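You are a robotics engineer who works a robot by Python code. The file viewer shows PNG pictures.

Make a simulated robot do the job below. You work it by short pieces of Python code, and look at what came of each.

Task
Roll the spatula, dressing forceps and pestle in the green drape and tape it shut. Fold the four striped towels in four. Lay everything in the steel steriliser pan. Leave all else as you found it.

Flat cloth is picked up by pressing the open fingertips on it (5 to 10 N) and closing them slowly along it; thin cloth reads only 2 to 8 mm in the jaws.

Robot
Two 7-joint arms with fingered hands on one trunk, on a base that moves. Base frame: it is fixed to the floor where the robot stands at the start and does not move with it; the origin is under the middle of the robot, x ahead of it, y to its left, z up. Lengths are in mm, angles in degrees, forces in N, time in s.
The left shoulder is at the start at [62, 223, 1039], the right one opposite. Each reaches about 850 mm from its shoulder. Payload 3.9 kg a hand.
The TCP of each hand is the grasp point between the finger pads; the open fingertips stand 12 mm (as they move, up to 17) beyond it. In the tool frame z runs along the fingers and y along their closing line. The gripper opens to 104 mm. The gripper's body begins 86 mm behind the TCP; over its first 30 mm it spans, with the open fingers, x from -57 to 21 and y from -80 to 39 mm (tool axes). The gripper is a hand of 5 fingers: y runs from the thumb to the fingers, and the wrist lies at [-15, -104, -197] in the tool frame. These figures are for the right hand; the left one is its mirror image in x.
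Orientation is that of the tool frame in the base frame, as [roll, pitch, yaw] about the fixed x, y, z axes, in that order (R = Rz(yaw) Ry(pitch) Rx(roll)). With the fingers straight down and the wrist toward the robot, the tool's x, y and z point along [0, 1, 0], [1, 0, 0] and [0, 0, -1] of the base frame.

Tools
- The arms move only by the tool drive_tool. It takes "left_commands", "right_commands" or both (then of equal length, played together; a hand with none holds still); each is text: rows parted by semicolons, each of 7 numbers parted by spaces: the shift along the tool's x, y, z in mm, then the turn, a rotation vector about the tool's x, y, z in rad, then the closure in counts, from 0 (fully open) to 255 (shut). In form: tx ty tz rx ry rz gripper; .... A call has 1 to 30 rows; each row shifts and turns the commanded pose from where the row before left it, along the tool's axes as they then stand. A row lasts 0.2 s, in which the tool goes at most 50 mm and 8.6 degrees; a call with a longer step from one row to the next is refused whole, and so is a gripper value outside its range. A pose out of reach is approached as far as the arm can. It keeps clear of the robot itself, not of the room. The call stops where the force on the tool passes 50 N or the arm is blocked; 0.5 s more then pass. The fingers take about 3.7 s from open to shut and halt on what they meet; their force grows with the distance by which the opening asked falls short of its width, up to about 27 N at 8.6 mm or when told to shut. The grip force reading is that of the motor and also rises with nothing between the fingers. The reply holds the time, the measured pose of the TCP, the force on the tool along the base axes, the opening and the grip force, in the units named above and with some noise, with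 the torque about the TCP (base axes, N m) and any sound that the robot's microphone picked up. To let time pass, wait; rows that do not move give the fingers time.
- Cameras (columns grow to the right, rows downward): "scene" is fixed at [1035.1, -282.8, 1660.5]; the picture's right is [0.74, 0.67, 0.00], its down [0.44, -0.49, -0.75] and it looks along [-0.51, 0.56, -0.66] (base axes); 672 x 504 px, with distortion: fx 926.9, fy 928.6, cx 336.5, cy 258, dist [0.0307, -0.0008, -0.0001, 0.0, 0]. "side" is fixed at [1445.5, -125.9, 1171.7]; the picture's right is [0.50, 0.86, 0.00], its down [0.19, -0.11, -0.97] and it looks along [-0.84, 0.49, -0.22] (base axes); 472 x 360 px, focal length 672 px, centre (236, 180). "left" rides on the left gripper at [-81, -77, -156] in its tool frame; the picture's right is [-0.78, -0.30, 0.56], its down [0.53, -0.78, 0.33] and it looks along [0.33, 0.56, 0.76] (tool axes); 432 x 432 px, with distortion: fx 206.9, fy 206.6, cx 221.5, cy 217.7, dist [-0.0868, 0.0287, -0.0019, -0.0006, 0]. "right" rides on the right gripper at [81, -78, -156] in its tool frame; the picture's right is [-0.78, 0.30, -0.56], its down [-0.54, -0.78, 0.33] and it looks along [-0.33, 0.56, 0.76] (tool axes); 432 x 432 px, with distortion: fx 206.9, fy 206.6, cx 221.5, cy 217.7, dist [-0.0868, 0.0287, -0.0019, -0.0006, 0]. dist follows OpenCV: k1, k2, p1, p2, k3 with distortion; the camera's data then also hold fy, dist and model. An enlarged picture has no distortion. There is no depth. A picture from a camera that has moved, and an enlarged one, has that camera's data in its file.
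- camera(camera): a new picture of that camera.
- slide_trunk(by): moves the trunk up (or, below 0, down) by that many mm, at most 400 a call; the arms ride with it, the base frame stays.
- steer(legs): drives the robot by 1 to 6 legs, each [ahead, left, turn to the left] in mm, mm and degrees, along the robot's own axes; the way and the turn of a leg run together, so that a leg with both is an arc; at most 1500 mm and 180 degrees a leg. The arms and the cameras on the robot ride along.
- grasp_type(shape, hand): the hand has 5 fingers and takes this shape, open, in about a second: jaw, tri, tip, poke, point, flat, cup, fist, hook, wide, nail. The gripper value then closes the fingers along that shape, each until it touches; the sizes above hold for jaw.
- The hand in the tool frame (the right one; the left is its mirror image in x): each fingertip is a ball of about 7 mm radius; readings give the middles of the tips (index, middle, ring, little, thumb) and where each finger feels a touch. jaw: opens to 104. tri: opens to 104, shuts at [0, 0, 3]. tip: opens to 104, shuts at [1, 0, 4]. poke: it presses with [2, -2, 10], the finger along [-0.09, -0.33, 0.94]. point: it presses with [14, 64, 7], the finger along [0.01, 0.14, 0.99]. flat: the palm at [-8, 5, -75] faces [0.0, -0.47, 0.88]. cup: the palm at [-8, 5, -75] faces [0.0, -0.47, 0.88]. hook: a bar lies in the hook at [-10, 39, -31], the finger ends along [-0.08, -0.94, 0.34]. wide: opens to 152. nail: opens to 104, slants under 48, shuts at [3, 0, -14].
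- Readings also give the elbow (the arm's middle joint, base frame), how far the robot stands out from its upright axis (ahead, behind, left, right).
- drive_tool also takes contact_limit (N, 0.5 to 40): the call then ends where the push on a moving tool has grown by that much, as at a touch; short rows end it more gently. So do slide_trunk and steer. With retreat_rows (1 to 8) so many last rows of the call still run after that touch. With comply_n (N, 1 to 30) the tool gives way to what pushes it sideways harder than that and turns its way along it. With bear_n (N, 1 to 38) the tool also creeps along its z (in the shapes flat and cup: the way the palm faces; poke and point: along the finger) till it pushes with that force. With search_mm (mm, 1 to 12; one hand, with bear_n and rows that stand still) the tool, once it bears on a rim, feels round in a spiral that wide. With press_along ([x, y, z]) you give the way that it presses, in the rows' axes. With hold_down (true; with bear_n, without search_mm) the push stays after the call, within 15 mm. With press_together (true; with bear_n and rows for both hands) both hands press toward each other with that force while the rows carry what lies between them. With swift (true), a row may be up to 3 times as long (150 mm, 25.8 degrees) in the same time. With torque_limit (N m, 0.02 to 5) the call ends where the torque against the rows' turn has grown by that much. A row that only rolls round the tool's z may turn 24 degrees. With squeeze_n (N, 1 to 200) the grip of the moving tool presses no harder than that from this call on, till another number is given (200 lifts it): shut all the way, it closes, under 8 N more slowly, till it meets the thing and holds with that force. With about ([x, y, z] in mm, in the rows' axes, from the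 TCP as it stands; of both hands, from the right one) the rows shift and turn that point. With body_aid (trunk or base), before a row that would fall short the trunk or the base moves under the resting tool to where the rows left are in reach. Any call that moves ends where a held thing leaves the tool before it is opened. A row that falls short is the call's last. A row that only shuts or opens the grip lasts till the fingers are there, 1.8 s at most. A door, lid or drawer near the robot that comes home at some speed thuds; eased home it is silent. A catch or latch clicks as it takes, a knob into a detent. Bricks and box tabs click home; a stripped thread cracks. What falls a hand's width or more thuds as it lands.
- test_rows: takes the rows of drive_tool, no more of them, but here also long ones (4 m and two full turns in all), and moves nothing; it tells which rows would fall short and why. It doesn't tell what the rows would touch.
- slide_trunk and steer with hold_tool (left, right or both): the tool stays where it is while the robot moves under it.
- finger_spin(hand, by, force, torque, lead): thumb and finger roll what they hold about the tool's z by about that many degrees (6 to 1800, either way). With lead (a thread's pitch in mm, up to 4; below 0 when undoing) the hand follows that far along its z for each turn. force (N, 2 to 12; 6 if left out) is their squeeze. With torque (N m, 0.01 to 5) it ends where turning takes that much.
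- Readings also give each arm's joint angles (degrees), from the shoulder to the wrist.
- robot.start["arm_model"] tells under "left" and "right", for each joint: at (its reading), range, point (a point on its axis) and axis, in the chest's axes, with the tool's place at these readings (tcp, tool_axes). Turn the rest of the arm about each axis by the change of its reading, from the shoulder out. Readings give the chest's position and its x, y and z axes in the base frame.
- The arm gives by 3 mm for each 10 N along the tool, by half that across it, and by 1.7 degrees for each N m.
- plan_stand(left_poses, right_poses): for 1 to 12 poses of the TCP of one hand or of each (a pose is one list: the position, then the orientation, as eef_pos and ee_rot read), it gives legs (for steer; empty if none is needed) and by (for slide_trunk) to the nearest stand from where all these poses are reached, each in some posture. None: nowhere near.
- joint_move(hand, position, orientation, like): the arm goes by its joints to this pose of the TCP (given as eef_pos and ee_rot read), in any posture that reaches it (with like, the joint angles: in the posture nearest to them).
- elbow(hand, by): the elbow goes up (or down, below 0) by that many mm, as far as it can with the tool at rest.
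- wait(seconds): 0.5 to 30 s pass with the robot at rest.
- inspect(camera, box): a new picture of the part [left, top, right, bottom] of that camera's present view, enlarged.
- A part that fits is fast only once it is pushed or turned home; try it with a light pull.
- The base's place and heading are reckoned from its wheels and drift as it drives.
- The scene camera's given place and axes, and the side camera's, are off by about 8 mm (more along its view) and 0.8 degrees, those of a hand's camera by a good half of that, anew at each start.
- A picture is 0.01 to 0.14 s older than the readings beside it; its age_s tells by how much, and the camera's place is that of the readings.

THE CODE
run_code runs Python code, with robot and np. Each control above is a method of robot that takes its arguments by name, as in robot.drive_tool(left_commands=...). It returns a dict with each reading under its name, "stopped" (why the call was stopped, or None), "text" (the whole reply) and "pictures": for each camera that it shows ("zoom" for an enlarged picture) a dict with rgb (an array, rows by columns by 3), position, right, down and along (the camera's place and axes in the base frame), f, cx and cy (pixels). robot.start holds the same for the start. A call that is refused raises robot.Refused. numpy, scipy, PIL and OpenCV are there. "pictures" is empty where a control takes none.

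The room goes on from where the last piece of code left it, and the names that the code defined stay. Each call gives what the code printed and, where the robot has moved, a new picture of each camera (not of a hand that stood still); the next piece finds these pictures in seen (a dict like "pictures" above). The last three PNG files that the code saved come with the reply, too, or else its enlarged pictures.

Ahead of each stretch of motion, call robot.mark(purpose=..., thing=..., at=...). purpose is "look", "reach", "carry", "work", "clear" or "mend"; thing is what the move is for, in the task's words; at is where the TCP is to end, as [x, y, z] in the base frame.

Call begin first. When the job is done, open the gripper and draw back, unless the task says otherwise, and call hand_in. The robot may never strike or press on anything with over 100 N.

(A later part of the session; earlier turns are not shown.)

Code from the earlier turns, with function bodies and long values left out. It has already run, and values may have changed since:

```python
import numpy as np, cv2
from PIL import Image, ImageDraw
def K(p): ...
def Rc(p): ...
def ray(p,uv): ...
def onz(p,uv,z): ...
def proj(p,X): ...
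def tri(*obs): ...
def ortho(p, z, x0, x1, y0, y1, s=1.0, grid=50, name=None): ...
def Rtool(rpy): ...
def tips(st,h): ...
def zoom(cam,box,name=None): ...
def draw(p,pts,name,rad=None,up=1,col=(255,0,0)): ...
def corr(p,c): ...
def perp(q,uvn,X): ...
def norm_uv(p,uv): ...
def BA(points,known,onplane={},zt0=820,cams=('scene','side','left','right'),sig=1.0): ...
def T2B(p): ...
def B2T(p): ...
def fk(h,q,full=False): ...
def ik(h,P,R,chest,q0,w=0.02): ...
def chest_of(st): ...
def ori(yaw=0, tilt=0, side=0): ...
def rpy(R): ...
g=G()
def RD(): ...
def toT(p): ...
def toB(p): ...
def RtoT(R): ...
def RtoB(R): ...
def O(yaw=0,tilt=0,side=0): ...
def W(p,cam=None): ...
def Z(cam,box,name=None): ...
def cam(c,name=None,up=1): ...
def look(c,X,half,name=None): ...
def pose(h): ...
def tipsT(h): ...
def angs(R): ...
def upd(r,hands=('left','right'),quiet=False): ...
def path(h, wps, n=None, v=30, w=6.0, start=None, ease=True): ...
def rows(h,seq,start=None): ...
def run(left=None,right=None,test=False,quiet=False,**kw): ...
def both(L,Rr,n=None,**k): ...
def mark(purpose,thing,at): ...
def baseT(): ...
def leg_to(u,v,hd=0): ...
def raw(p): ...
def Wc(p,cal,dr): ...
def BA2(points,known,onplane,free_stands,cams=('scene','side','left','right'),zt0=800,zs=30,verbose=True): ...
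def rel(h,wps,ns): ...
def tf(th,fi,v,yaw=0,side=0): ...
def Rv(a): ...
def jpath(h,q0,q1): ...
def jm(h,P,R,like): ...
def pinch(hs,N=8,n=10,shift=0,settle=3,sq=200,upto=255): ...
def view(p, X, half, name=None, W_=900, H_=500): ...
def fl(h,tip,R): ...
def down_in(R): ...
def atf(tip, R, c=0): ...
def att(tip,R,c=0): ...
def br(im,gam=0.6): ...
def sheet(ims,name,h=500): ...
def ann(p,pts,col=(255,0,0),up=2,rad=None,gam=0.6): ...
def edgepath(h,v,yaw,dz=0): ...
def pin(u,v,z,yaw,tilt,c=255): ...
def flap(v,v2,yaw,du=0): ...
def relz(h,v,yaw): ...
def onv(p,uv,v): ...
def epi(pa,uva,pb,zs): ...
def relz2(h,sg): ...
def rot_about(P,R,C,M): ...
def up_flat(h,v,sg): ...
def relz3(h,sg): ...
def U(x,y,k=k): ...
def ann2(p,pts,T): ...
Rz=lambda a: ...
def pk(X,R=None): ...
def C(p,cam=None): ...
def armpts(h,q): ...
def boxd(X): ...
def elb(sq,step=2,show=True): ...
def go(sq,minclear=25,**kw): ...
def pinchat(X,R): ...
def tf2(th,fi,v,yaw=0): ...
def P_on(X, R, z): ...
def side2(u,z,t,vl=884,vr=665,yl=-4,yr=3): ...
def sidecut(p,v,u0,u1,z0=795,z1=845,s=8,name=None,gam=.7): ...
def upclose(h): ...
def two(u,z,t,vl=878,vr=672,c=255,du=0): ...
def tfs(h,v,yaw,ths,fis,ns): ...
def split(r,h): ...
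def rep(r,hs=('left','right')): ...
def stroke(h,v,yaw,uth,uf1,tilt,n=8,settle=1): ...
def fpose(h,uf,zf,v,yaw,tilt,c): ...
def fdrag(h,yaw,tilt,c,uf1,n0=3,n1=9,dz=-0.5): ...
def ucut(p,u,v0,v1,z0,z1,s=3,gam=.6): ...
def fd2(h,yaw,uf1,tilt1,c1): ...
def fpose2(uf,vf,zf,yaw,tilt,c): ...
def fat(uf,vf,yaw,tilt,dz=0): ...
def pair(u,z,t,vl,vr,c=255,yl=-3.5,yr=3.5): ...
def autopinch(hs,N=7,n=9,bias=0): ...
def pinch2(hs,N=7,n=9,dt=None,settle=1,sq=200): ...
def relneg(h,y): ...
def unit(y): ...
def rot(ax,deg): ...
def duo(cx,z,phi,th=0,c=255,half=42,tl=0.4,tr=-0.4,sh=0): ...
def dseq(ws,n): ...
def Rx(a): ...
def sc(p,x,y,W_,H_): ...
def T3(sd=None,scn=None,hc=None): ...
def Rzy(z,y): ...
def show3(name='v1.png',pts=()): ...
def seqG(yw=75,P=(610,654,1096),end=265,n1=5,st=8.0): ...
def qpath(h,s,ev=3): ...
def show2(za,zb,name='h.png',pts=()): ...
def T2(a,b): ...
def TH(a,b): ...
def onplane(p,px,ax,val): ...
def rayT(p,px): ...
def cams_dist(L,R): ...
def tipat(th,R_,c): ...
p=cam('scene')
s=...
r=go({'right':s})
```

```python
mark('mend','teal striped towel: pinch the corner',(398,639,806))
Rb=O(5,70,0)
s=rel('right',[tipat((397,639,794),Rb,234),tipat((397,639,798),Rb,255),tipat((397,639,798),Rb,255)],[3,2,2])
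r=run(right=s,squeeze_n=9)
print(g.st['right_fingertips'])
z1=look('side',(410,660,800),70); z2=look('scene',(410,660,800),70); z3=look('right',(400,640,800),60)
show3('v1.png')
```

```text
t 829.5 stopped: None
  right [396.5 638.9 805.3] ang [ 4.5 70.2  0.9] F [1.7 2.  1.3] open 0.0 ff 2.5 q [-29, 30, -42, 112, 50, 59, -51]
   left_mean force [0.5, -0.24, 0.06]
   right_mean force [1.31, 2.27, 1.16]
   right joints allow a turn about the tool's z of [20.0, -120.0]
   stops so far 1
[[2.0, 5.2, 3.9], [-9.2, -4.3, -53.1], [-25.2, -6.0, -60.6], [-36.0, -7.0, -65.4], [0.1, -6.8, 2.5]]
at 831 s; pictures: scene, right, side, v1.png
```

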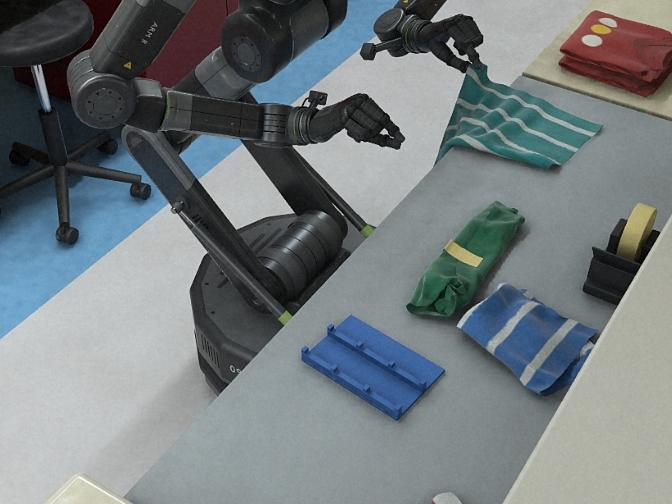

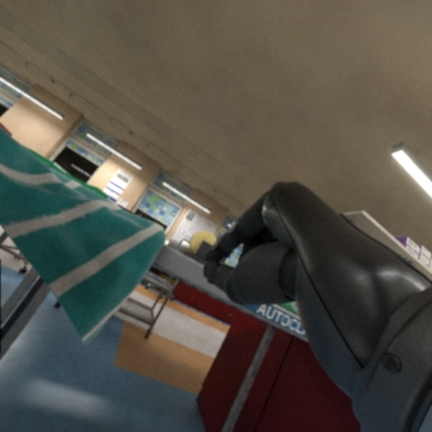

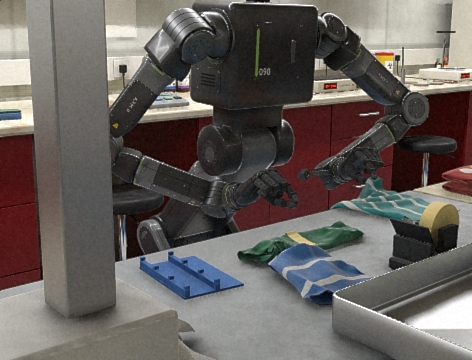

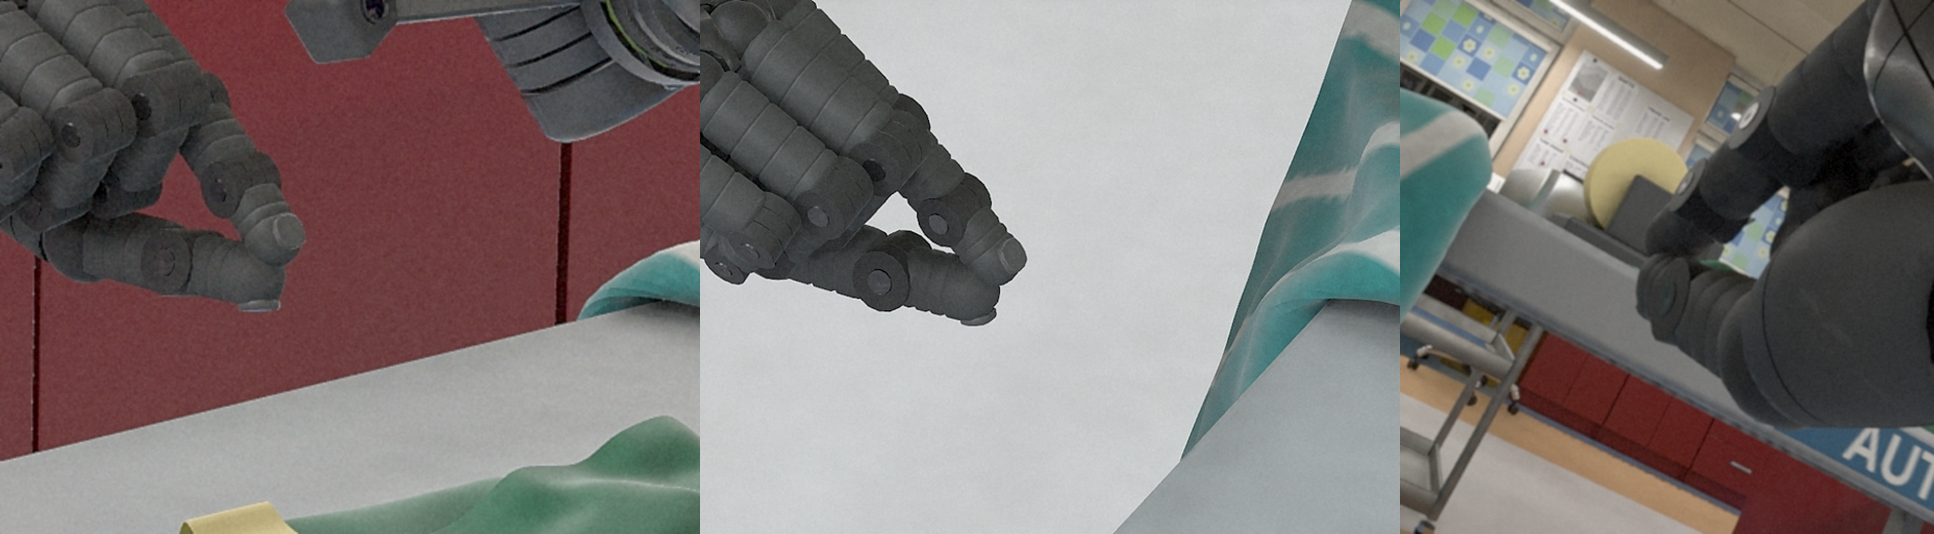

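```python
pl=cam('left'); pr=cam('right')
Image.fromarray(np.hstack([cv2.resize(br(pl['rgb'],.7) if False else pl['rgb'],(864,864)),cv2.resize(pr['rgb'],(864,864))])).save('h2.png')
p=cam('scene'); im=ortho(p,803,340,760,560,960,2.0,50,'o.png')
```

```text
at 831 s; pictures: h2.png, o.png
```

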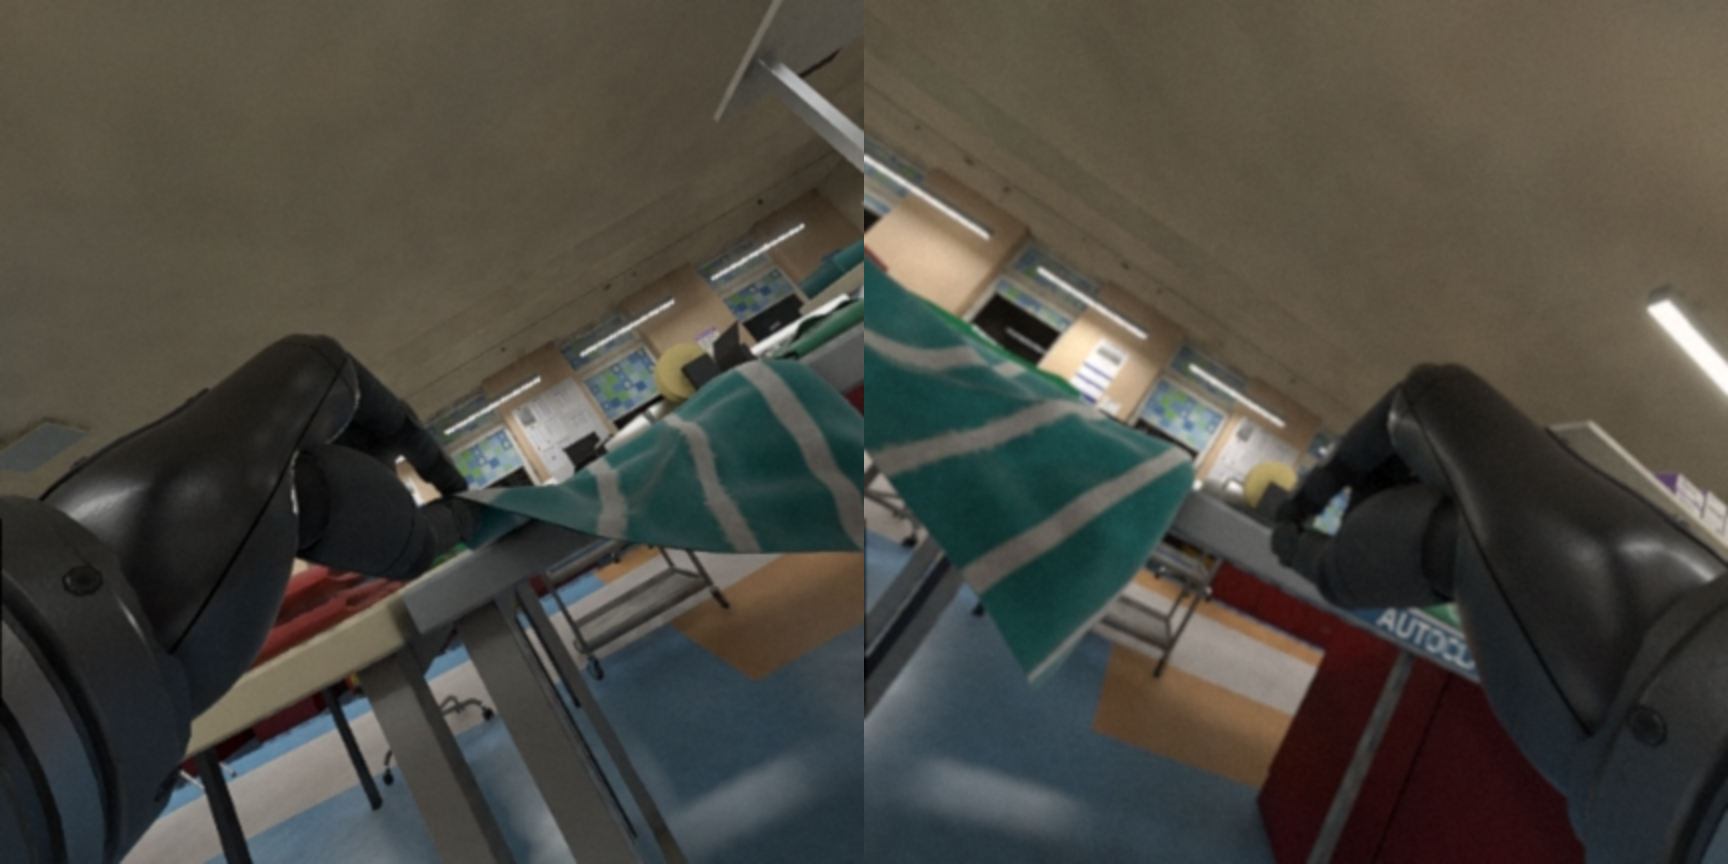

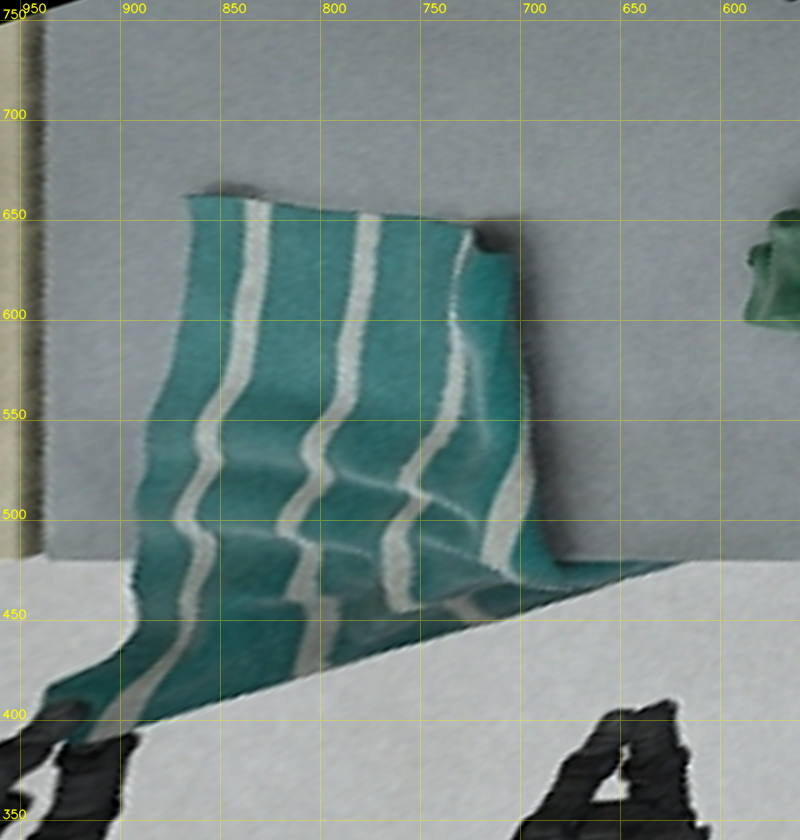

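```python
TH((748,553),(874,468))
o=np.array(p['position'],float); 
X,e=tri((pl,sc(pl,611,539,864,864)),(p,proj(p,np.array([422,804,803.]))[0] if np.ndim(proj(p,np.array([422,804,803.])))>1 else proj(p,np.array([422,804,803.])))); print(X.round(),e)
```

```text
[414.6 788.6 744.3] [1.2 1.2]
[407. 835. 779.] [1.8 1.8]
at 831 s; pictures: none, as the robot has not moved
```

```python
mark('mend','teal striped towel: slide along its edge to the corner',(407,652,804))
Ra=O(35,75,0)
s=rel('right',[[tipat((372,700,765),O(25,73,0),190),tipat((385,775,730),O(38,75,0),155),tipat((429,816,741),Ra,150)],[tipat((430,816,768),Ra,180),tipat((429,815,785),Ra,234)],tipat((429,815,785),Ra,234)],[11,6,2])
r=go({'right':s})
g.grip['right']=234
tr=[tipat((424,780,788),O(30,75,0),234),tipat((418,748,790),O(25,75,0),234),tipat((413,715,790),O(18,73,0),234),tipat((410,685,791),O(12,72,0),234),tipat((407,653,792),O(8,70,0),234)]
s=rel('right',[tr],[17])
for k in range(4):
    r=run(right=s)
    if not(r['stopped'] and 'left the tool' in r['stopped']): break
    g.grip['right']=234; P=pose('right')[0]; s=[x for x in s if x[0][1]<P[1]-2]
    if not s: break
z1=look('side',(420,690,800),110); z2=look('scene',(440,700,800),130); z3=look('right',(410,660,790),80)
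show3('v1.png')
```

```text
right arm clearance 168 at row 10 [263. 682. 719.] | end elbow [135. 421. 849.] q [ -1.  24. -64.  98.  45.  48. -40.] ikerr 0.0
t 835.1 stopped: None
  right [430.  815.  797.4] ang [35.1 75.  -0.4] F [1.4 2.4 2.2] open 8.7 ff 0.0 q [-7, 22, -57, 98, 36, 44, -34]
   left_mean force [0.48, -0.25, 0.21]
   right_mean force [1.14, 2.58, 2.18]
   right joints allow a turn about the tool's z of [30.0, -230.0]
   stops so far 1
t 839.0 stopped: None
  right [407.6 652.5 803.4] ang [ 8.1 70.1 -0. ] F [1.6 2.3 1.1] open 8.7 ff 0.0 q [-29, 28, -40, 111, 47, 54, -48]
   right joints allow a turn about the tool's z of [20.0, -130.0]
   stops so far 1
at 840 s; pictures: scene, right, side, v1.png
```

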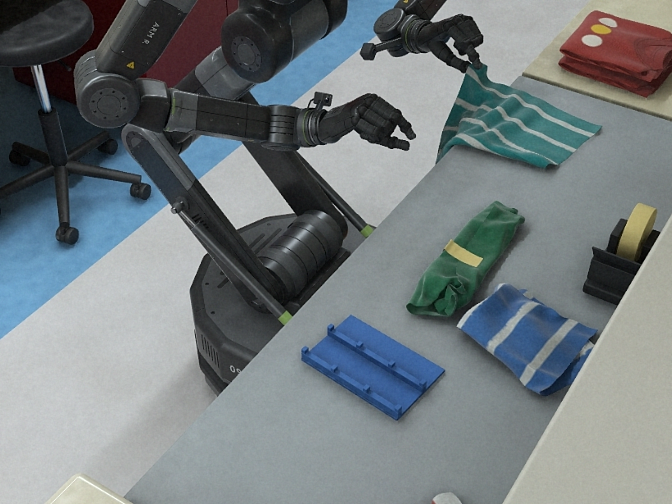

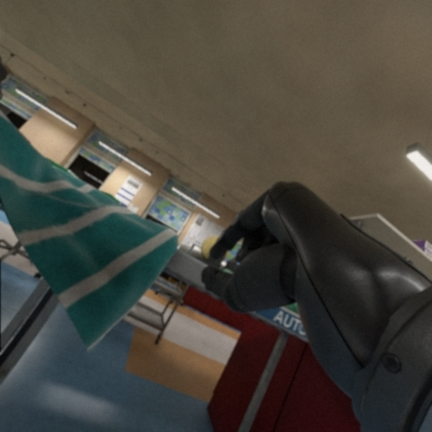

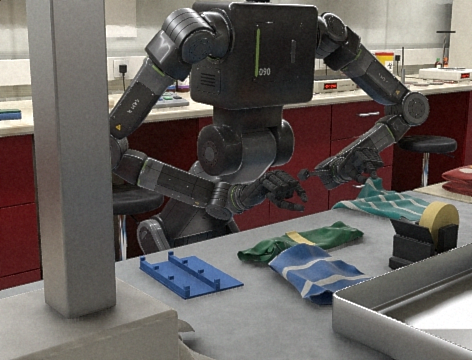

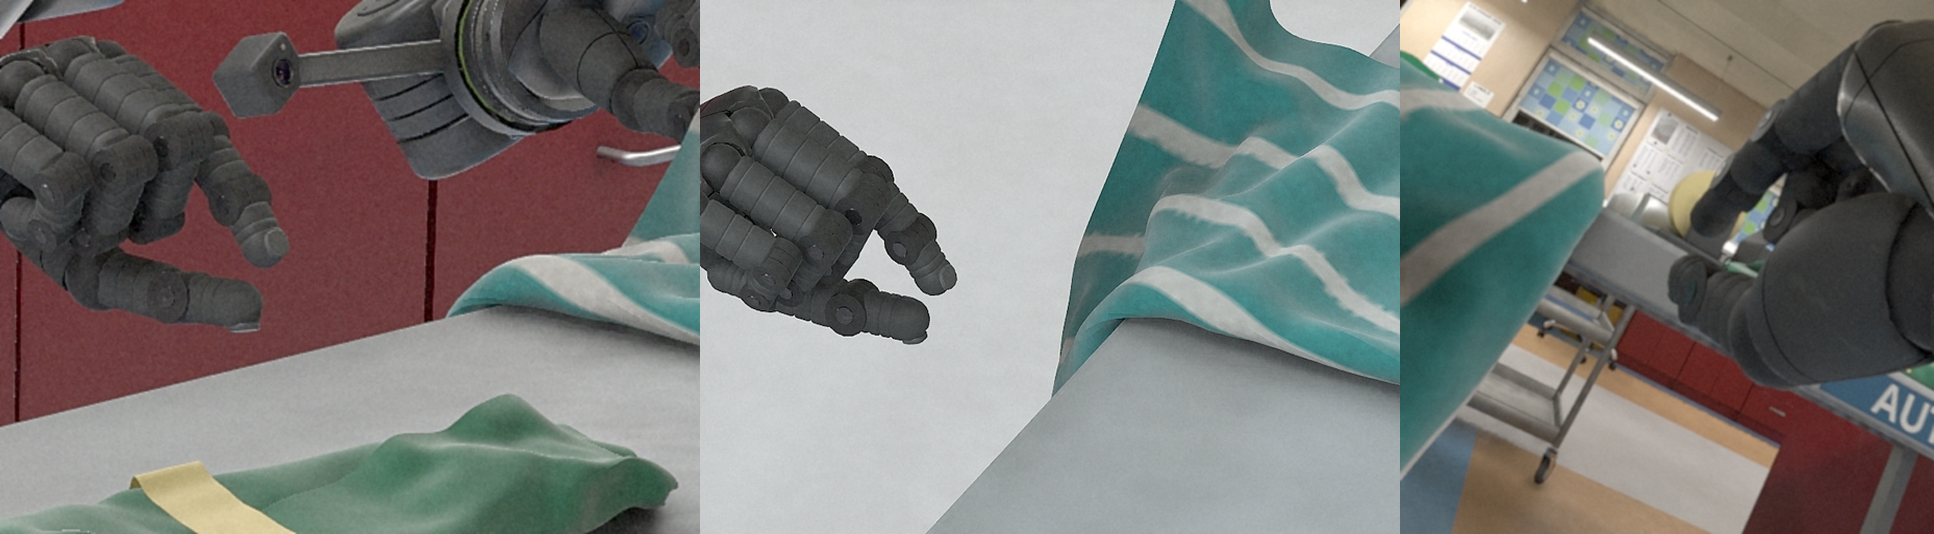

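```python
pl=cam('left'); pr=cam('right')
Image.fromarray(np.hstack([cv2.resize(pl['rgb'],(864,864)),cv2.resize(pr['rgb'],(864,864))])).save('h2.png')
p=cam('scene'); im=ortho(p,803,340,760,560,960,2.0,50,'o.png')
```

```text
at 842 s; pictures: h2.png, o.png
```

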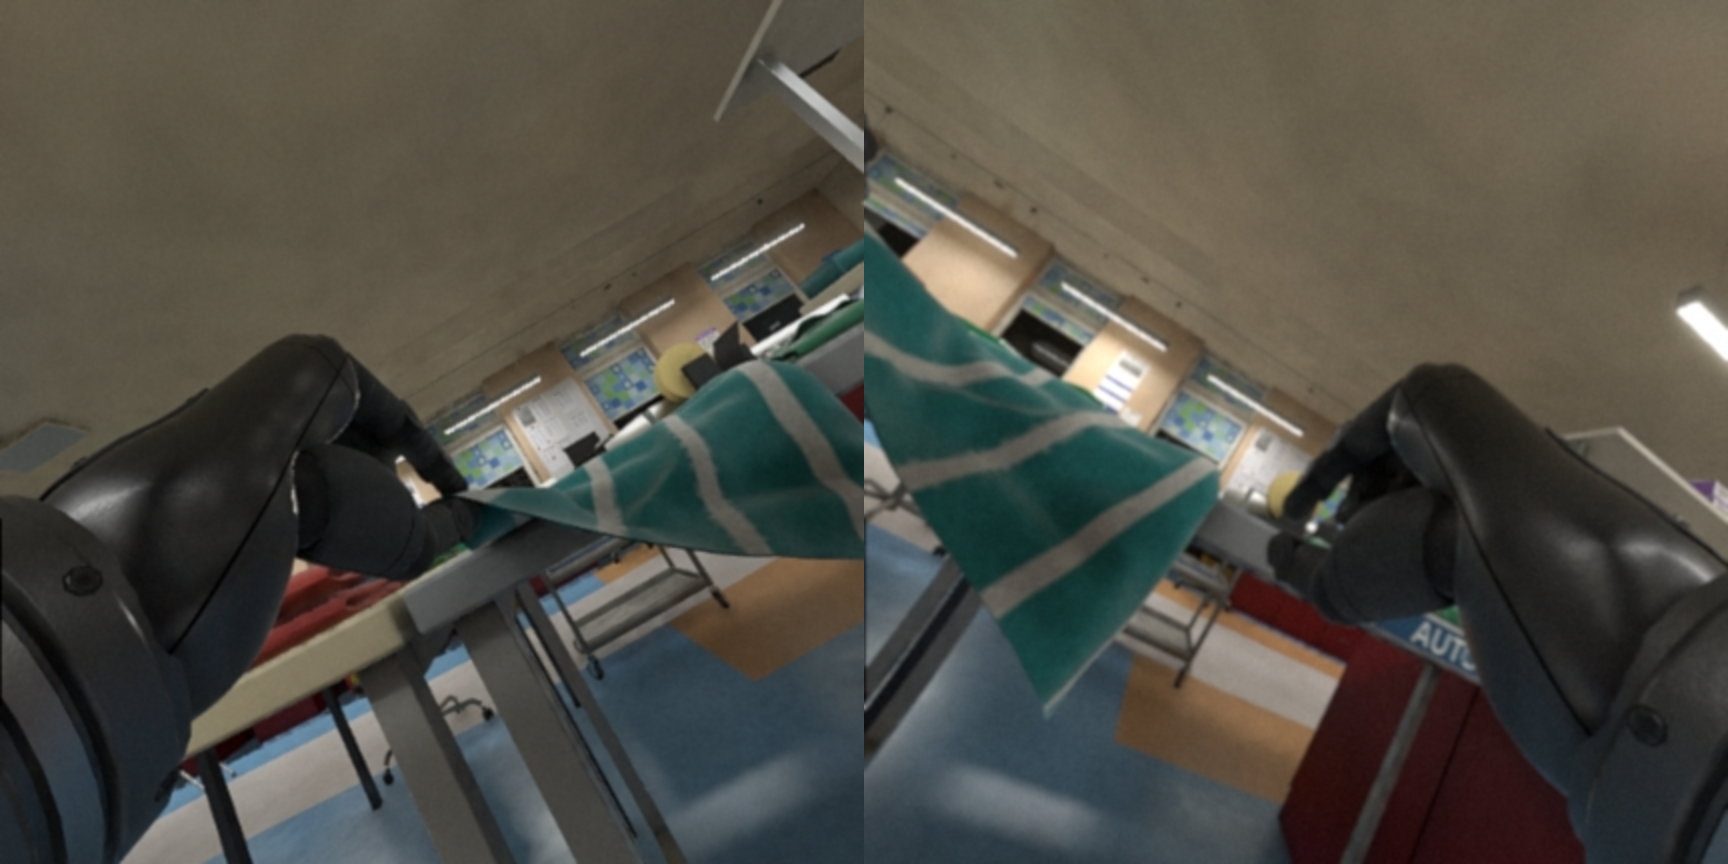

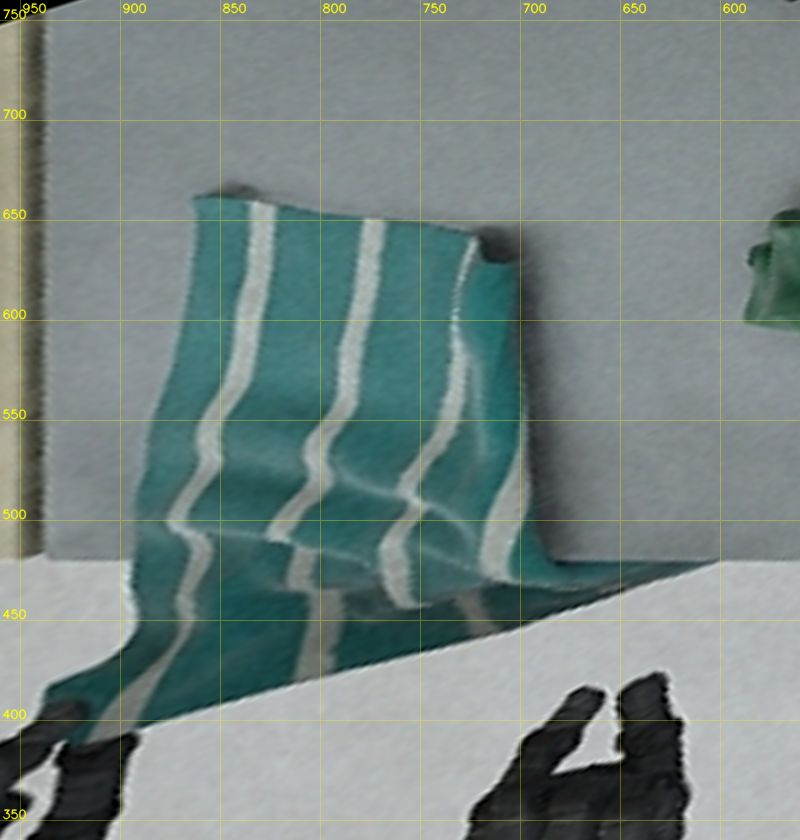

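```python
mark('mend','teal striped towel: take its edge with a light pinch',(421,810,803))
Ra=O(35,75,0)
s=rel('right',[[tipat((372,700,760),O(25,73,0),190),tipat((385,775,724),O(38,75,0),160),tipat((429,814,738),Ra,155)],[tipat((428,813,768),Ra,185),tipat((424,811,792),Ra,220)]],[11,6])
r=go({'right':s})
z1=look('side',(420,800,800),90); z2=look('scene',(430,800,800),90); z3=look('right',(420,810,800),70)
show3('v1.png')
```

```text
right arm clearance 168 at row 10 [263. 679. 715.] | end elbow [132. 414. 852.] q [ -2.  26. -64. 101.  46.  47. -42.] ikerr 0.0
t 845.8 stopped: None
  right [425.1 811.9 805.9] ang [34.5 74.5  0.7] F [1.2 2.2 2.2] open 18.1 ff 3.2 q [-9, 22, -54, 101, 34, 41, -33]
   right joints allow a turn about the tool's z of [30.0, -240.0]
   stops so far 1
at 847 s; pictures: scene, right, side, v1.png
```

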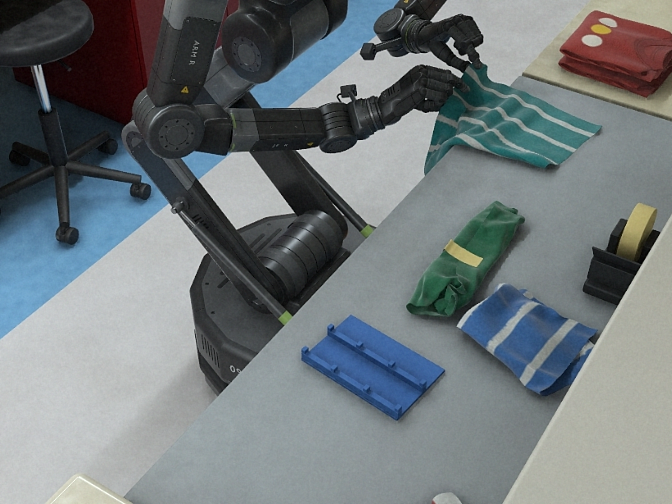

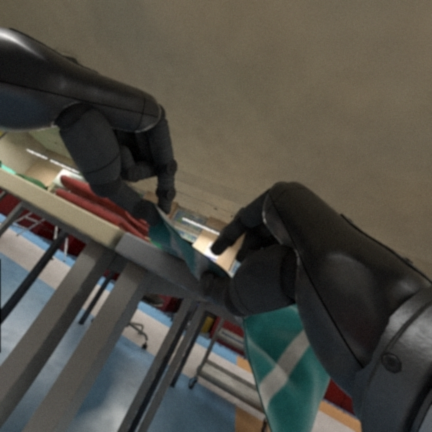

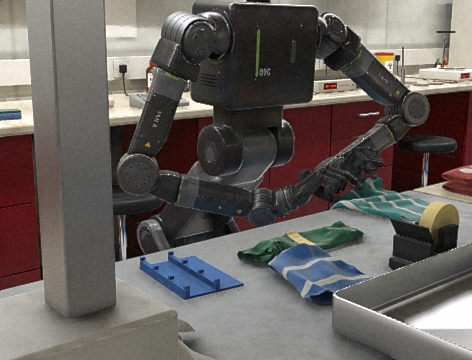

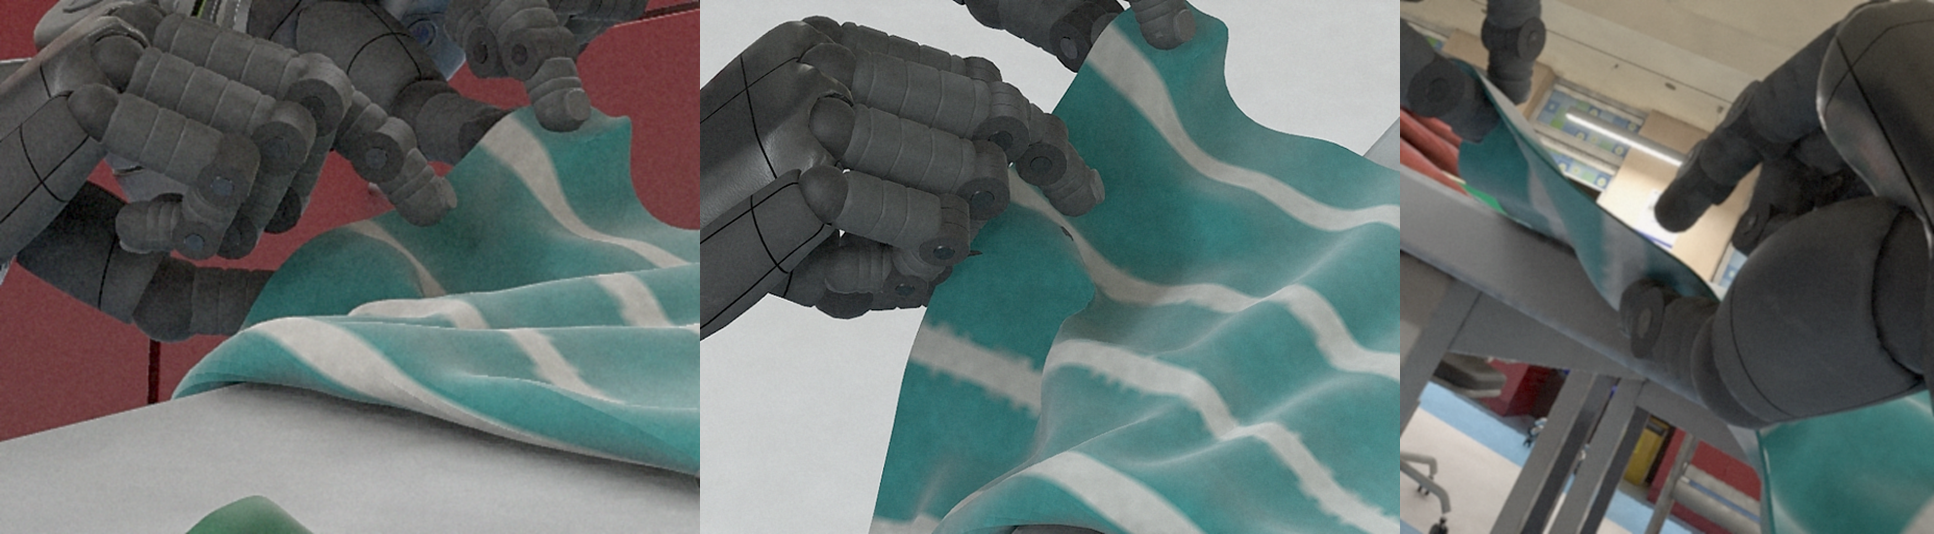

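```python
T3((360,224),(1012,180)); T3((492,133),(1100,40))
print(tipsT('right').round())
```

```text
[404.9 823.1 805.7] [0.8 0.8]
[403.4 877.5 822.2] [0.7 0.7]
[[429. 815. 817.]
 [391. 777. 815.]
 [394. 759. 814.]
 [395. 747. 814.]
 [423. 812. 791.]]
at 847 s; pictures: none, as the robot has not moved
```

```python
mark('mend','teal striped towel: slide along its edge to the corner',(405,735,803))
s=rel('right',[tipat((423,811,797),Ra,255),tipat((423,811,797),Ra,255)],[3,3])
r=run(right=s,squeeze_n=1.5)
def trace(h,s,key,**kw):
    for k in range(6):
        r=run(**{h:s},**kw)
        if not(r['stopped'] and 'left the tool' in r['stopped']): break
        g.grip[h]=s[-1][2]; P=pose(h)[0]; d=[np.linalg.norm(x[0]-P) for x in s]; s=s[int(np.argmin(d))+1:]
        if not s: break
    return r
s=rel('right',[[tipat((414,775,797),O(28,74,0),255),tipat((405,735,797),O(20,73,0),255)]],[10])
r=trace('right',s,None)
z1=look('side',(420,750,800),110); z2=look('scene',(430,750,800),120); z3=look('right',(410,740,795),80)
show3('v1.png')
```

```text
t 848.8 stopped: None
  right [422.7 810.4 805.1] ang [34.2 75.1  0.4] F [1.4 2.2 2.3] open 0.0 ff 1.5 q [-10, 22, -54, 101, 33, 42, -33]
   left_mean force [0.37, -0.18, 0.22]
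   right_mean force [1.11, 2.47, 2.21]
   right joints allow a turn about the tool's z of [30.0, -240.0]
   stops so far 1
t 851.4 stopped: None
  right [403.7 736.3 804.5] ang [20.7 73.4 -0.4] F [2.1 9.2 2.8] open 0.0 ff 1.3 q [-22, 24, -47, 106, 37, 49, -41]
   right joints allow a turn about the tool's z of [20.0, -240.0]
   stops so far 1
at 852 s; pictures: scene, right, side, v1.png
```

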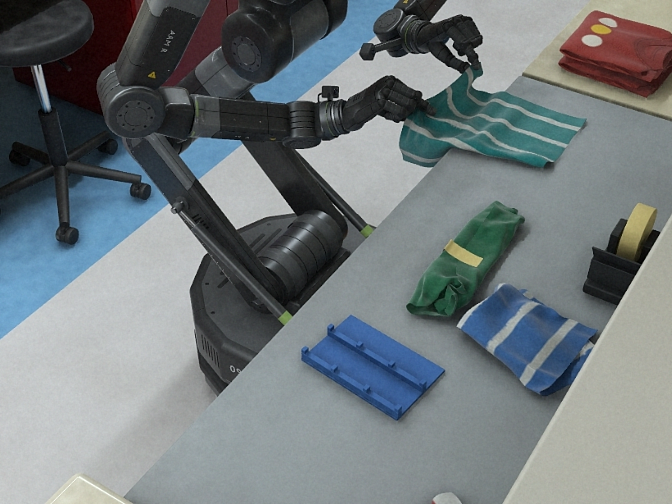

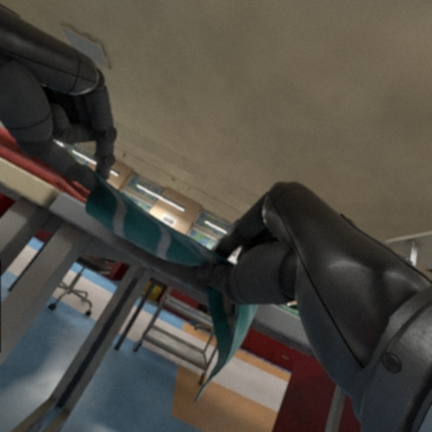

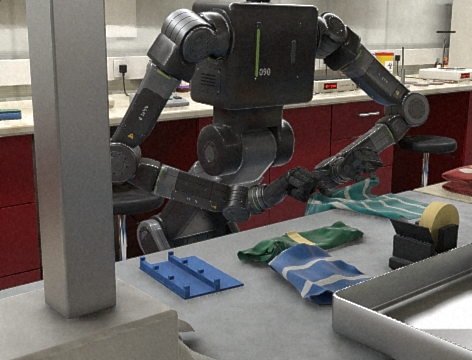

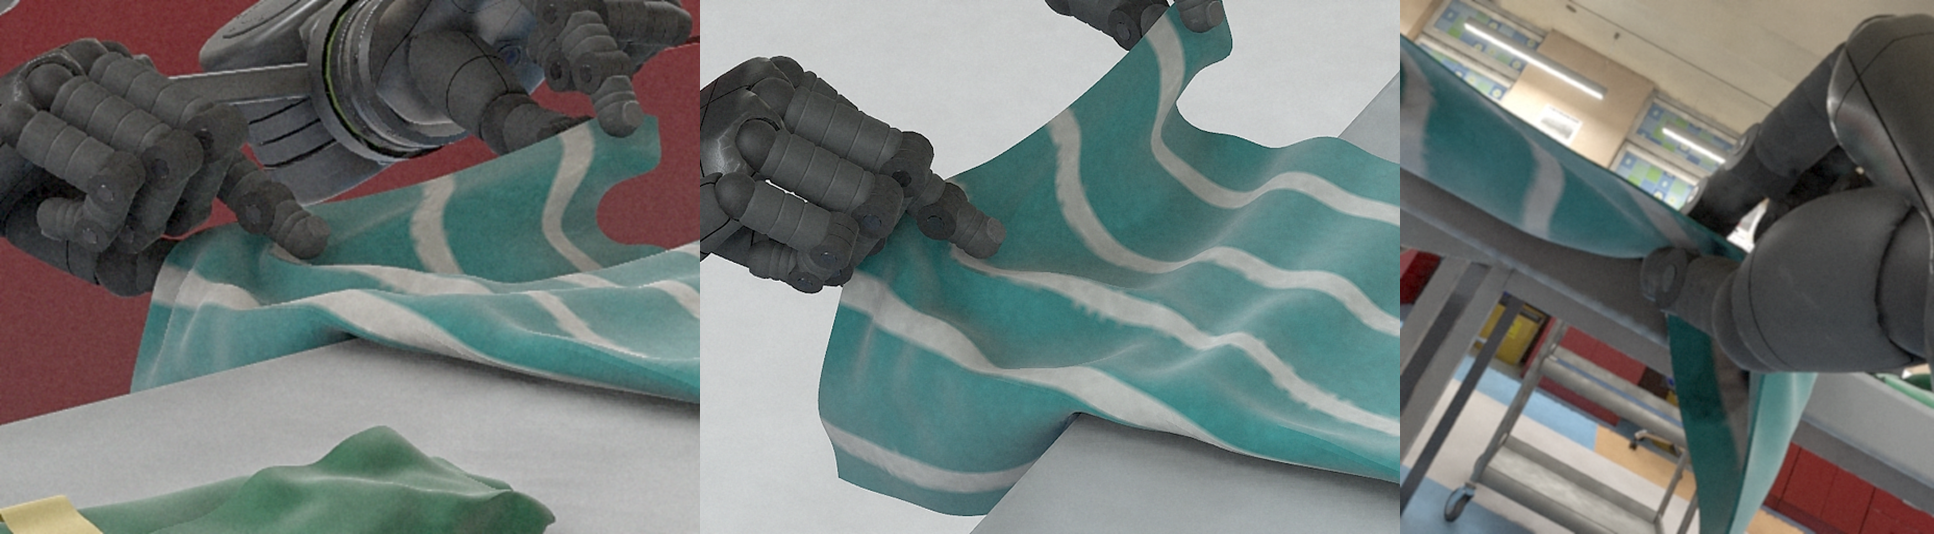

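```python
T3((575,131),(1155,27)); T3((438,180),(1057,114)); T3((163,283),(848,287))
print(tipsT('right').round(), tipsT('left').round()[[0,4]], g.st['left_opening'], g.st['left_wrist_force'])
za=look('left',(415,870,822),40); zb=look('scene',(415,880,822),50)
Image.fromarray(np.hstack([cv2.resize(ann(za,(),up=2,gam=.6),(800,800)),cv2.resize(ann(zb,(),up=2,gam=.6),(1066,800))])).save('h.png')
```

```text
[407.1 873.2 823.9] [0.5 0.5]
[397.4 816.8 814.1] [0. 0.]
[371.9 714.9 790.7] [0.2 0.2]
[[409. 741. 808.]
 [360. 711. 814.]
 [360. 694. 814.]
 [356. 681. 815.]
 [403. 740. 794.]] [[421. 879. 831.]
 [416. 881. 817.]] 5.0 [0.9, -7.0, -0.8]
at 852 s; pictures: h.png
```

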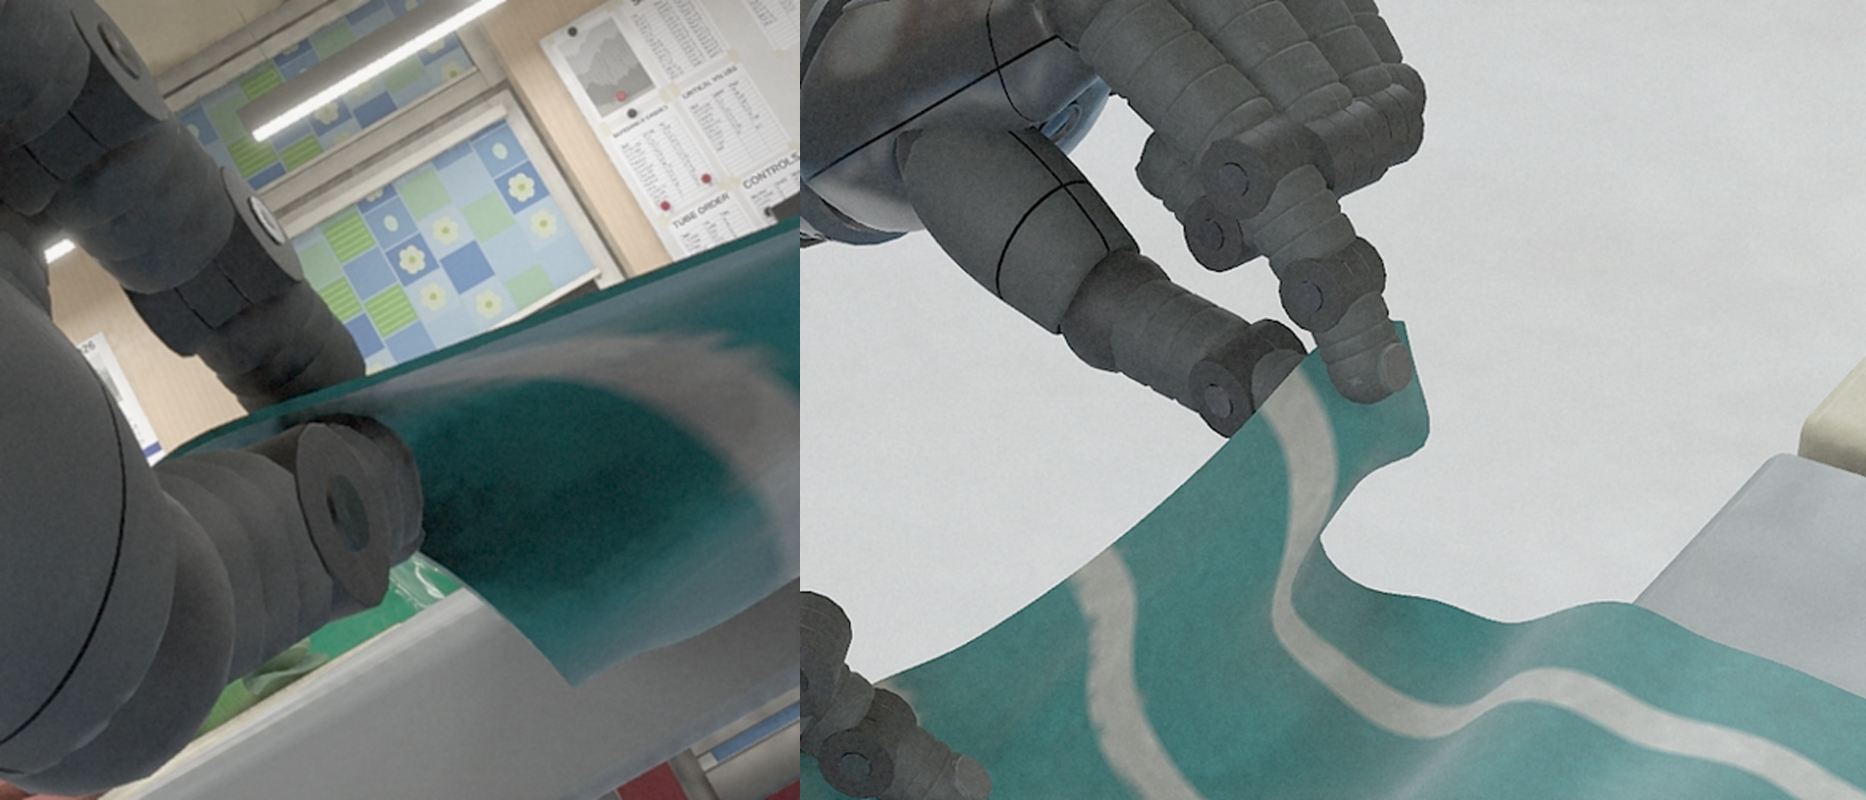

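```python
mark('mend','teal striped towel: slide along its edge to the corner',(400,648,806))
s=rel('right',[[tipat((402,690,798),O(13,72,0),255),tipat((400,648,799),O(6,70,0),255)]],[14])
r=trace('right',s,None,squeeze_n=1)
z1=look('side',(410,680,800),100); z2=look('scene',(420,690,800),120); z3=look('right',(400,650,800),70)
show3('v1.png')
```

```text
t 854.8 stopped: None
  right [398.9 647.  806.1] ang [ 6.3 69.9 -0.6] F [1.9 6.1 1.5] open 0.0 ff 1.5 q [-33, 25, -37, 112, 44, 54, -48]
   right joints allow a turn about the tool's z of [20.0, -120.0]
   stops so far 1
at 855 s; pictures: scene, right, side, v1.png
```

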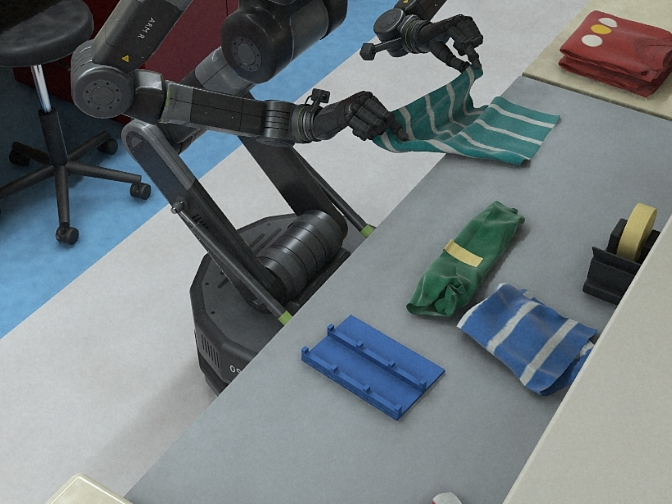

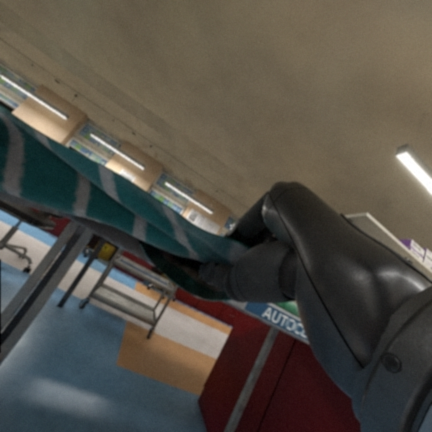

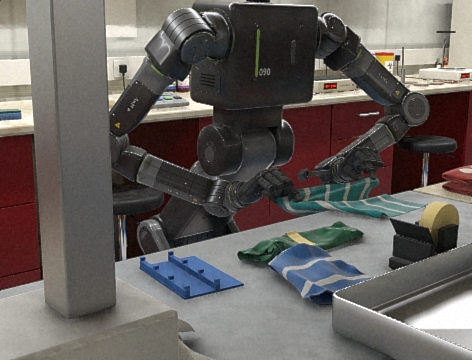

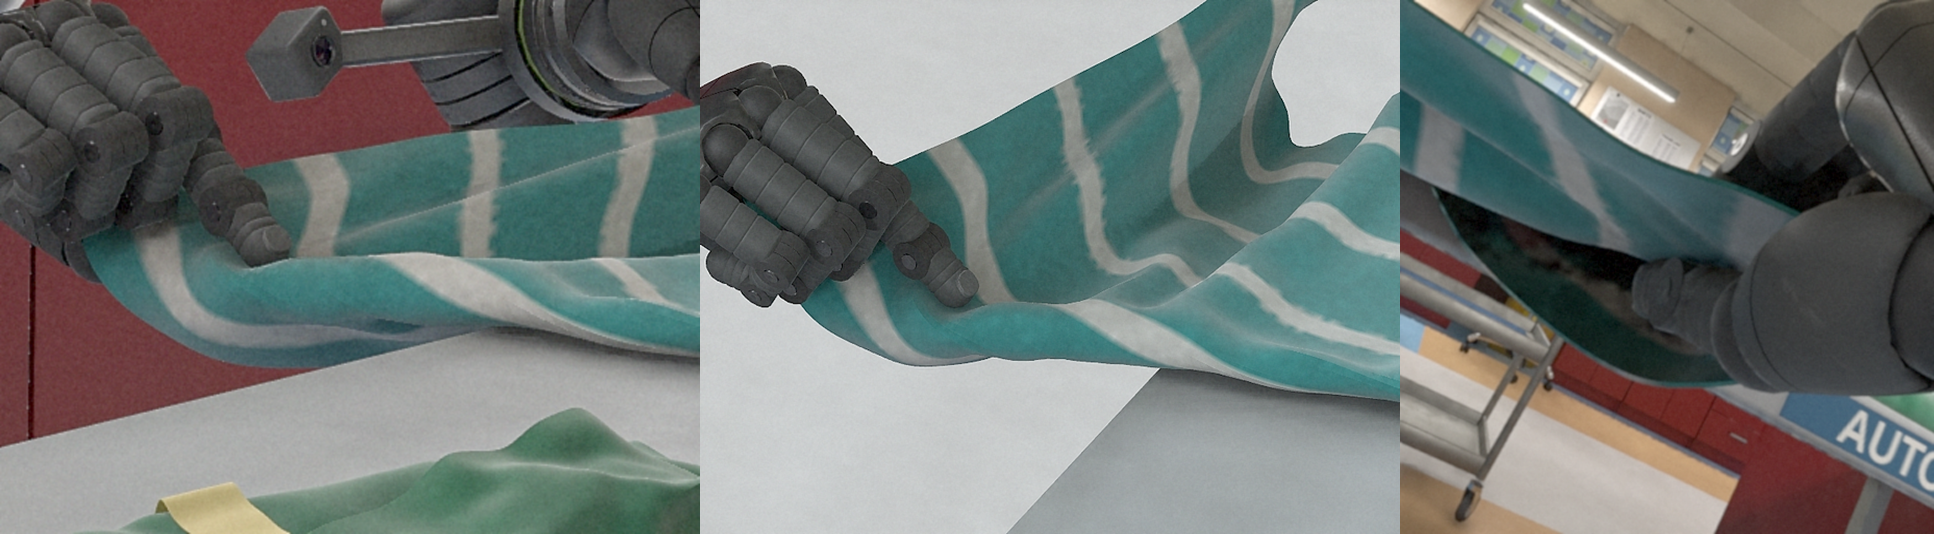

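```python
mark('mend','teal striped towel: lift it so the tucked side falls open',(700,655,1045))
L=rel('left',[(*pose('left')[:2],255),[((450,882,900),O(-10,55,0),255),((540,882,1040),O(-3,35,0),255),((640,882,1095),O(0,25,0),255),((715,882,1095),O(0,25,0),255)]],[2,22])
R=rel('right',[(pose('right')[0]+[0,3,0],pose('right')[1],255),[((455,654,865),O(4,55,0),255),((550,656,998),O(2,35,0),255),((645,656,1050),O(0,25,0),255),((718,656,1050),O(0,25,0),255)]],[2,22])
print([round(np.linalg.norm(a[0]-b[0])) for a,b in zip(L,R)][::2])
r=go({'left':L,'right':R},squeeze_n=9)
z1=look('side',(700,760,950),230); z2=look('scene',(700,740,950),230); z3=look('right',(700,700,980),150)
show3('v1.png')
```

```text
[236, 234, 232, 231, 231, 230, 230, 230, 230, 230, 230, 230]
left arm clearance 128 at row 14 [ 371. 1127.  960.] | end elbow [ 417. 1171. 1183.] q [ 98.  38. -83. 107.  39. -77.  73.] ikerr 44.3
right arm clearance 98 at row 20 [364. 602. 914.] | end elbow [378. 607. 930.] q [  45.  -11.  -11.  107.  164.   89. -172.] ikerr 14.4
left hand would fall short: row 8, 9, 10, 11, 12, 13, 14, 15, 16, 17, 18, 19 (row 8: joint 4 at its end (1 is at the shoulder); short by 12.0 mm and 1.0 degrees; another posture of the arm reaches the last pose; with body_aid the robot looks for a place from which the rows are in reach)
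right hand would fall short: row 11, 12, 13, 14, 15, 16, 17 (row 11: joint 4 at its end (1 is at the shoulder); short by 23.0 mm and 3.0 degrees; another posture of the arm reaches the last pose; with body_aid the robot looks for a place from which the rows are in reach)
left fingertips at the last pose, as now
NOT RUN
at 855 s; pictures: scene, side, v1.png
```

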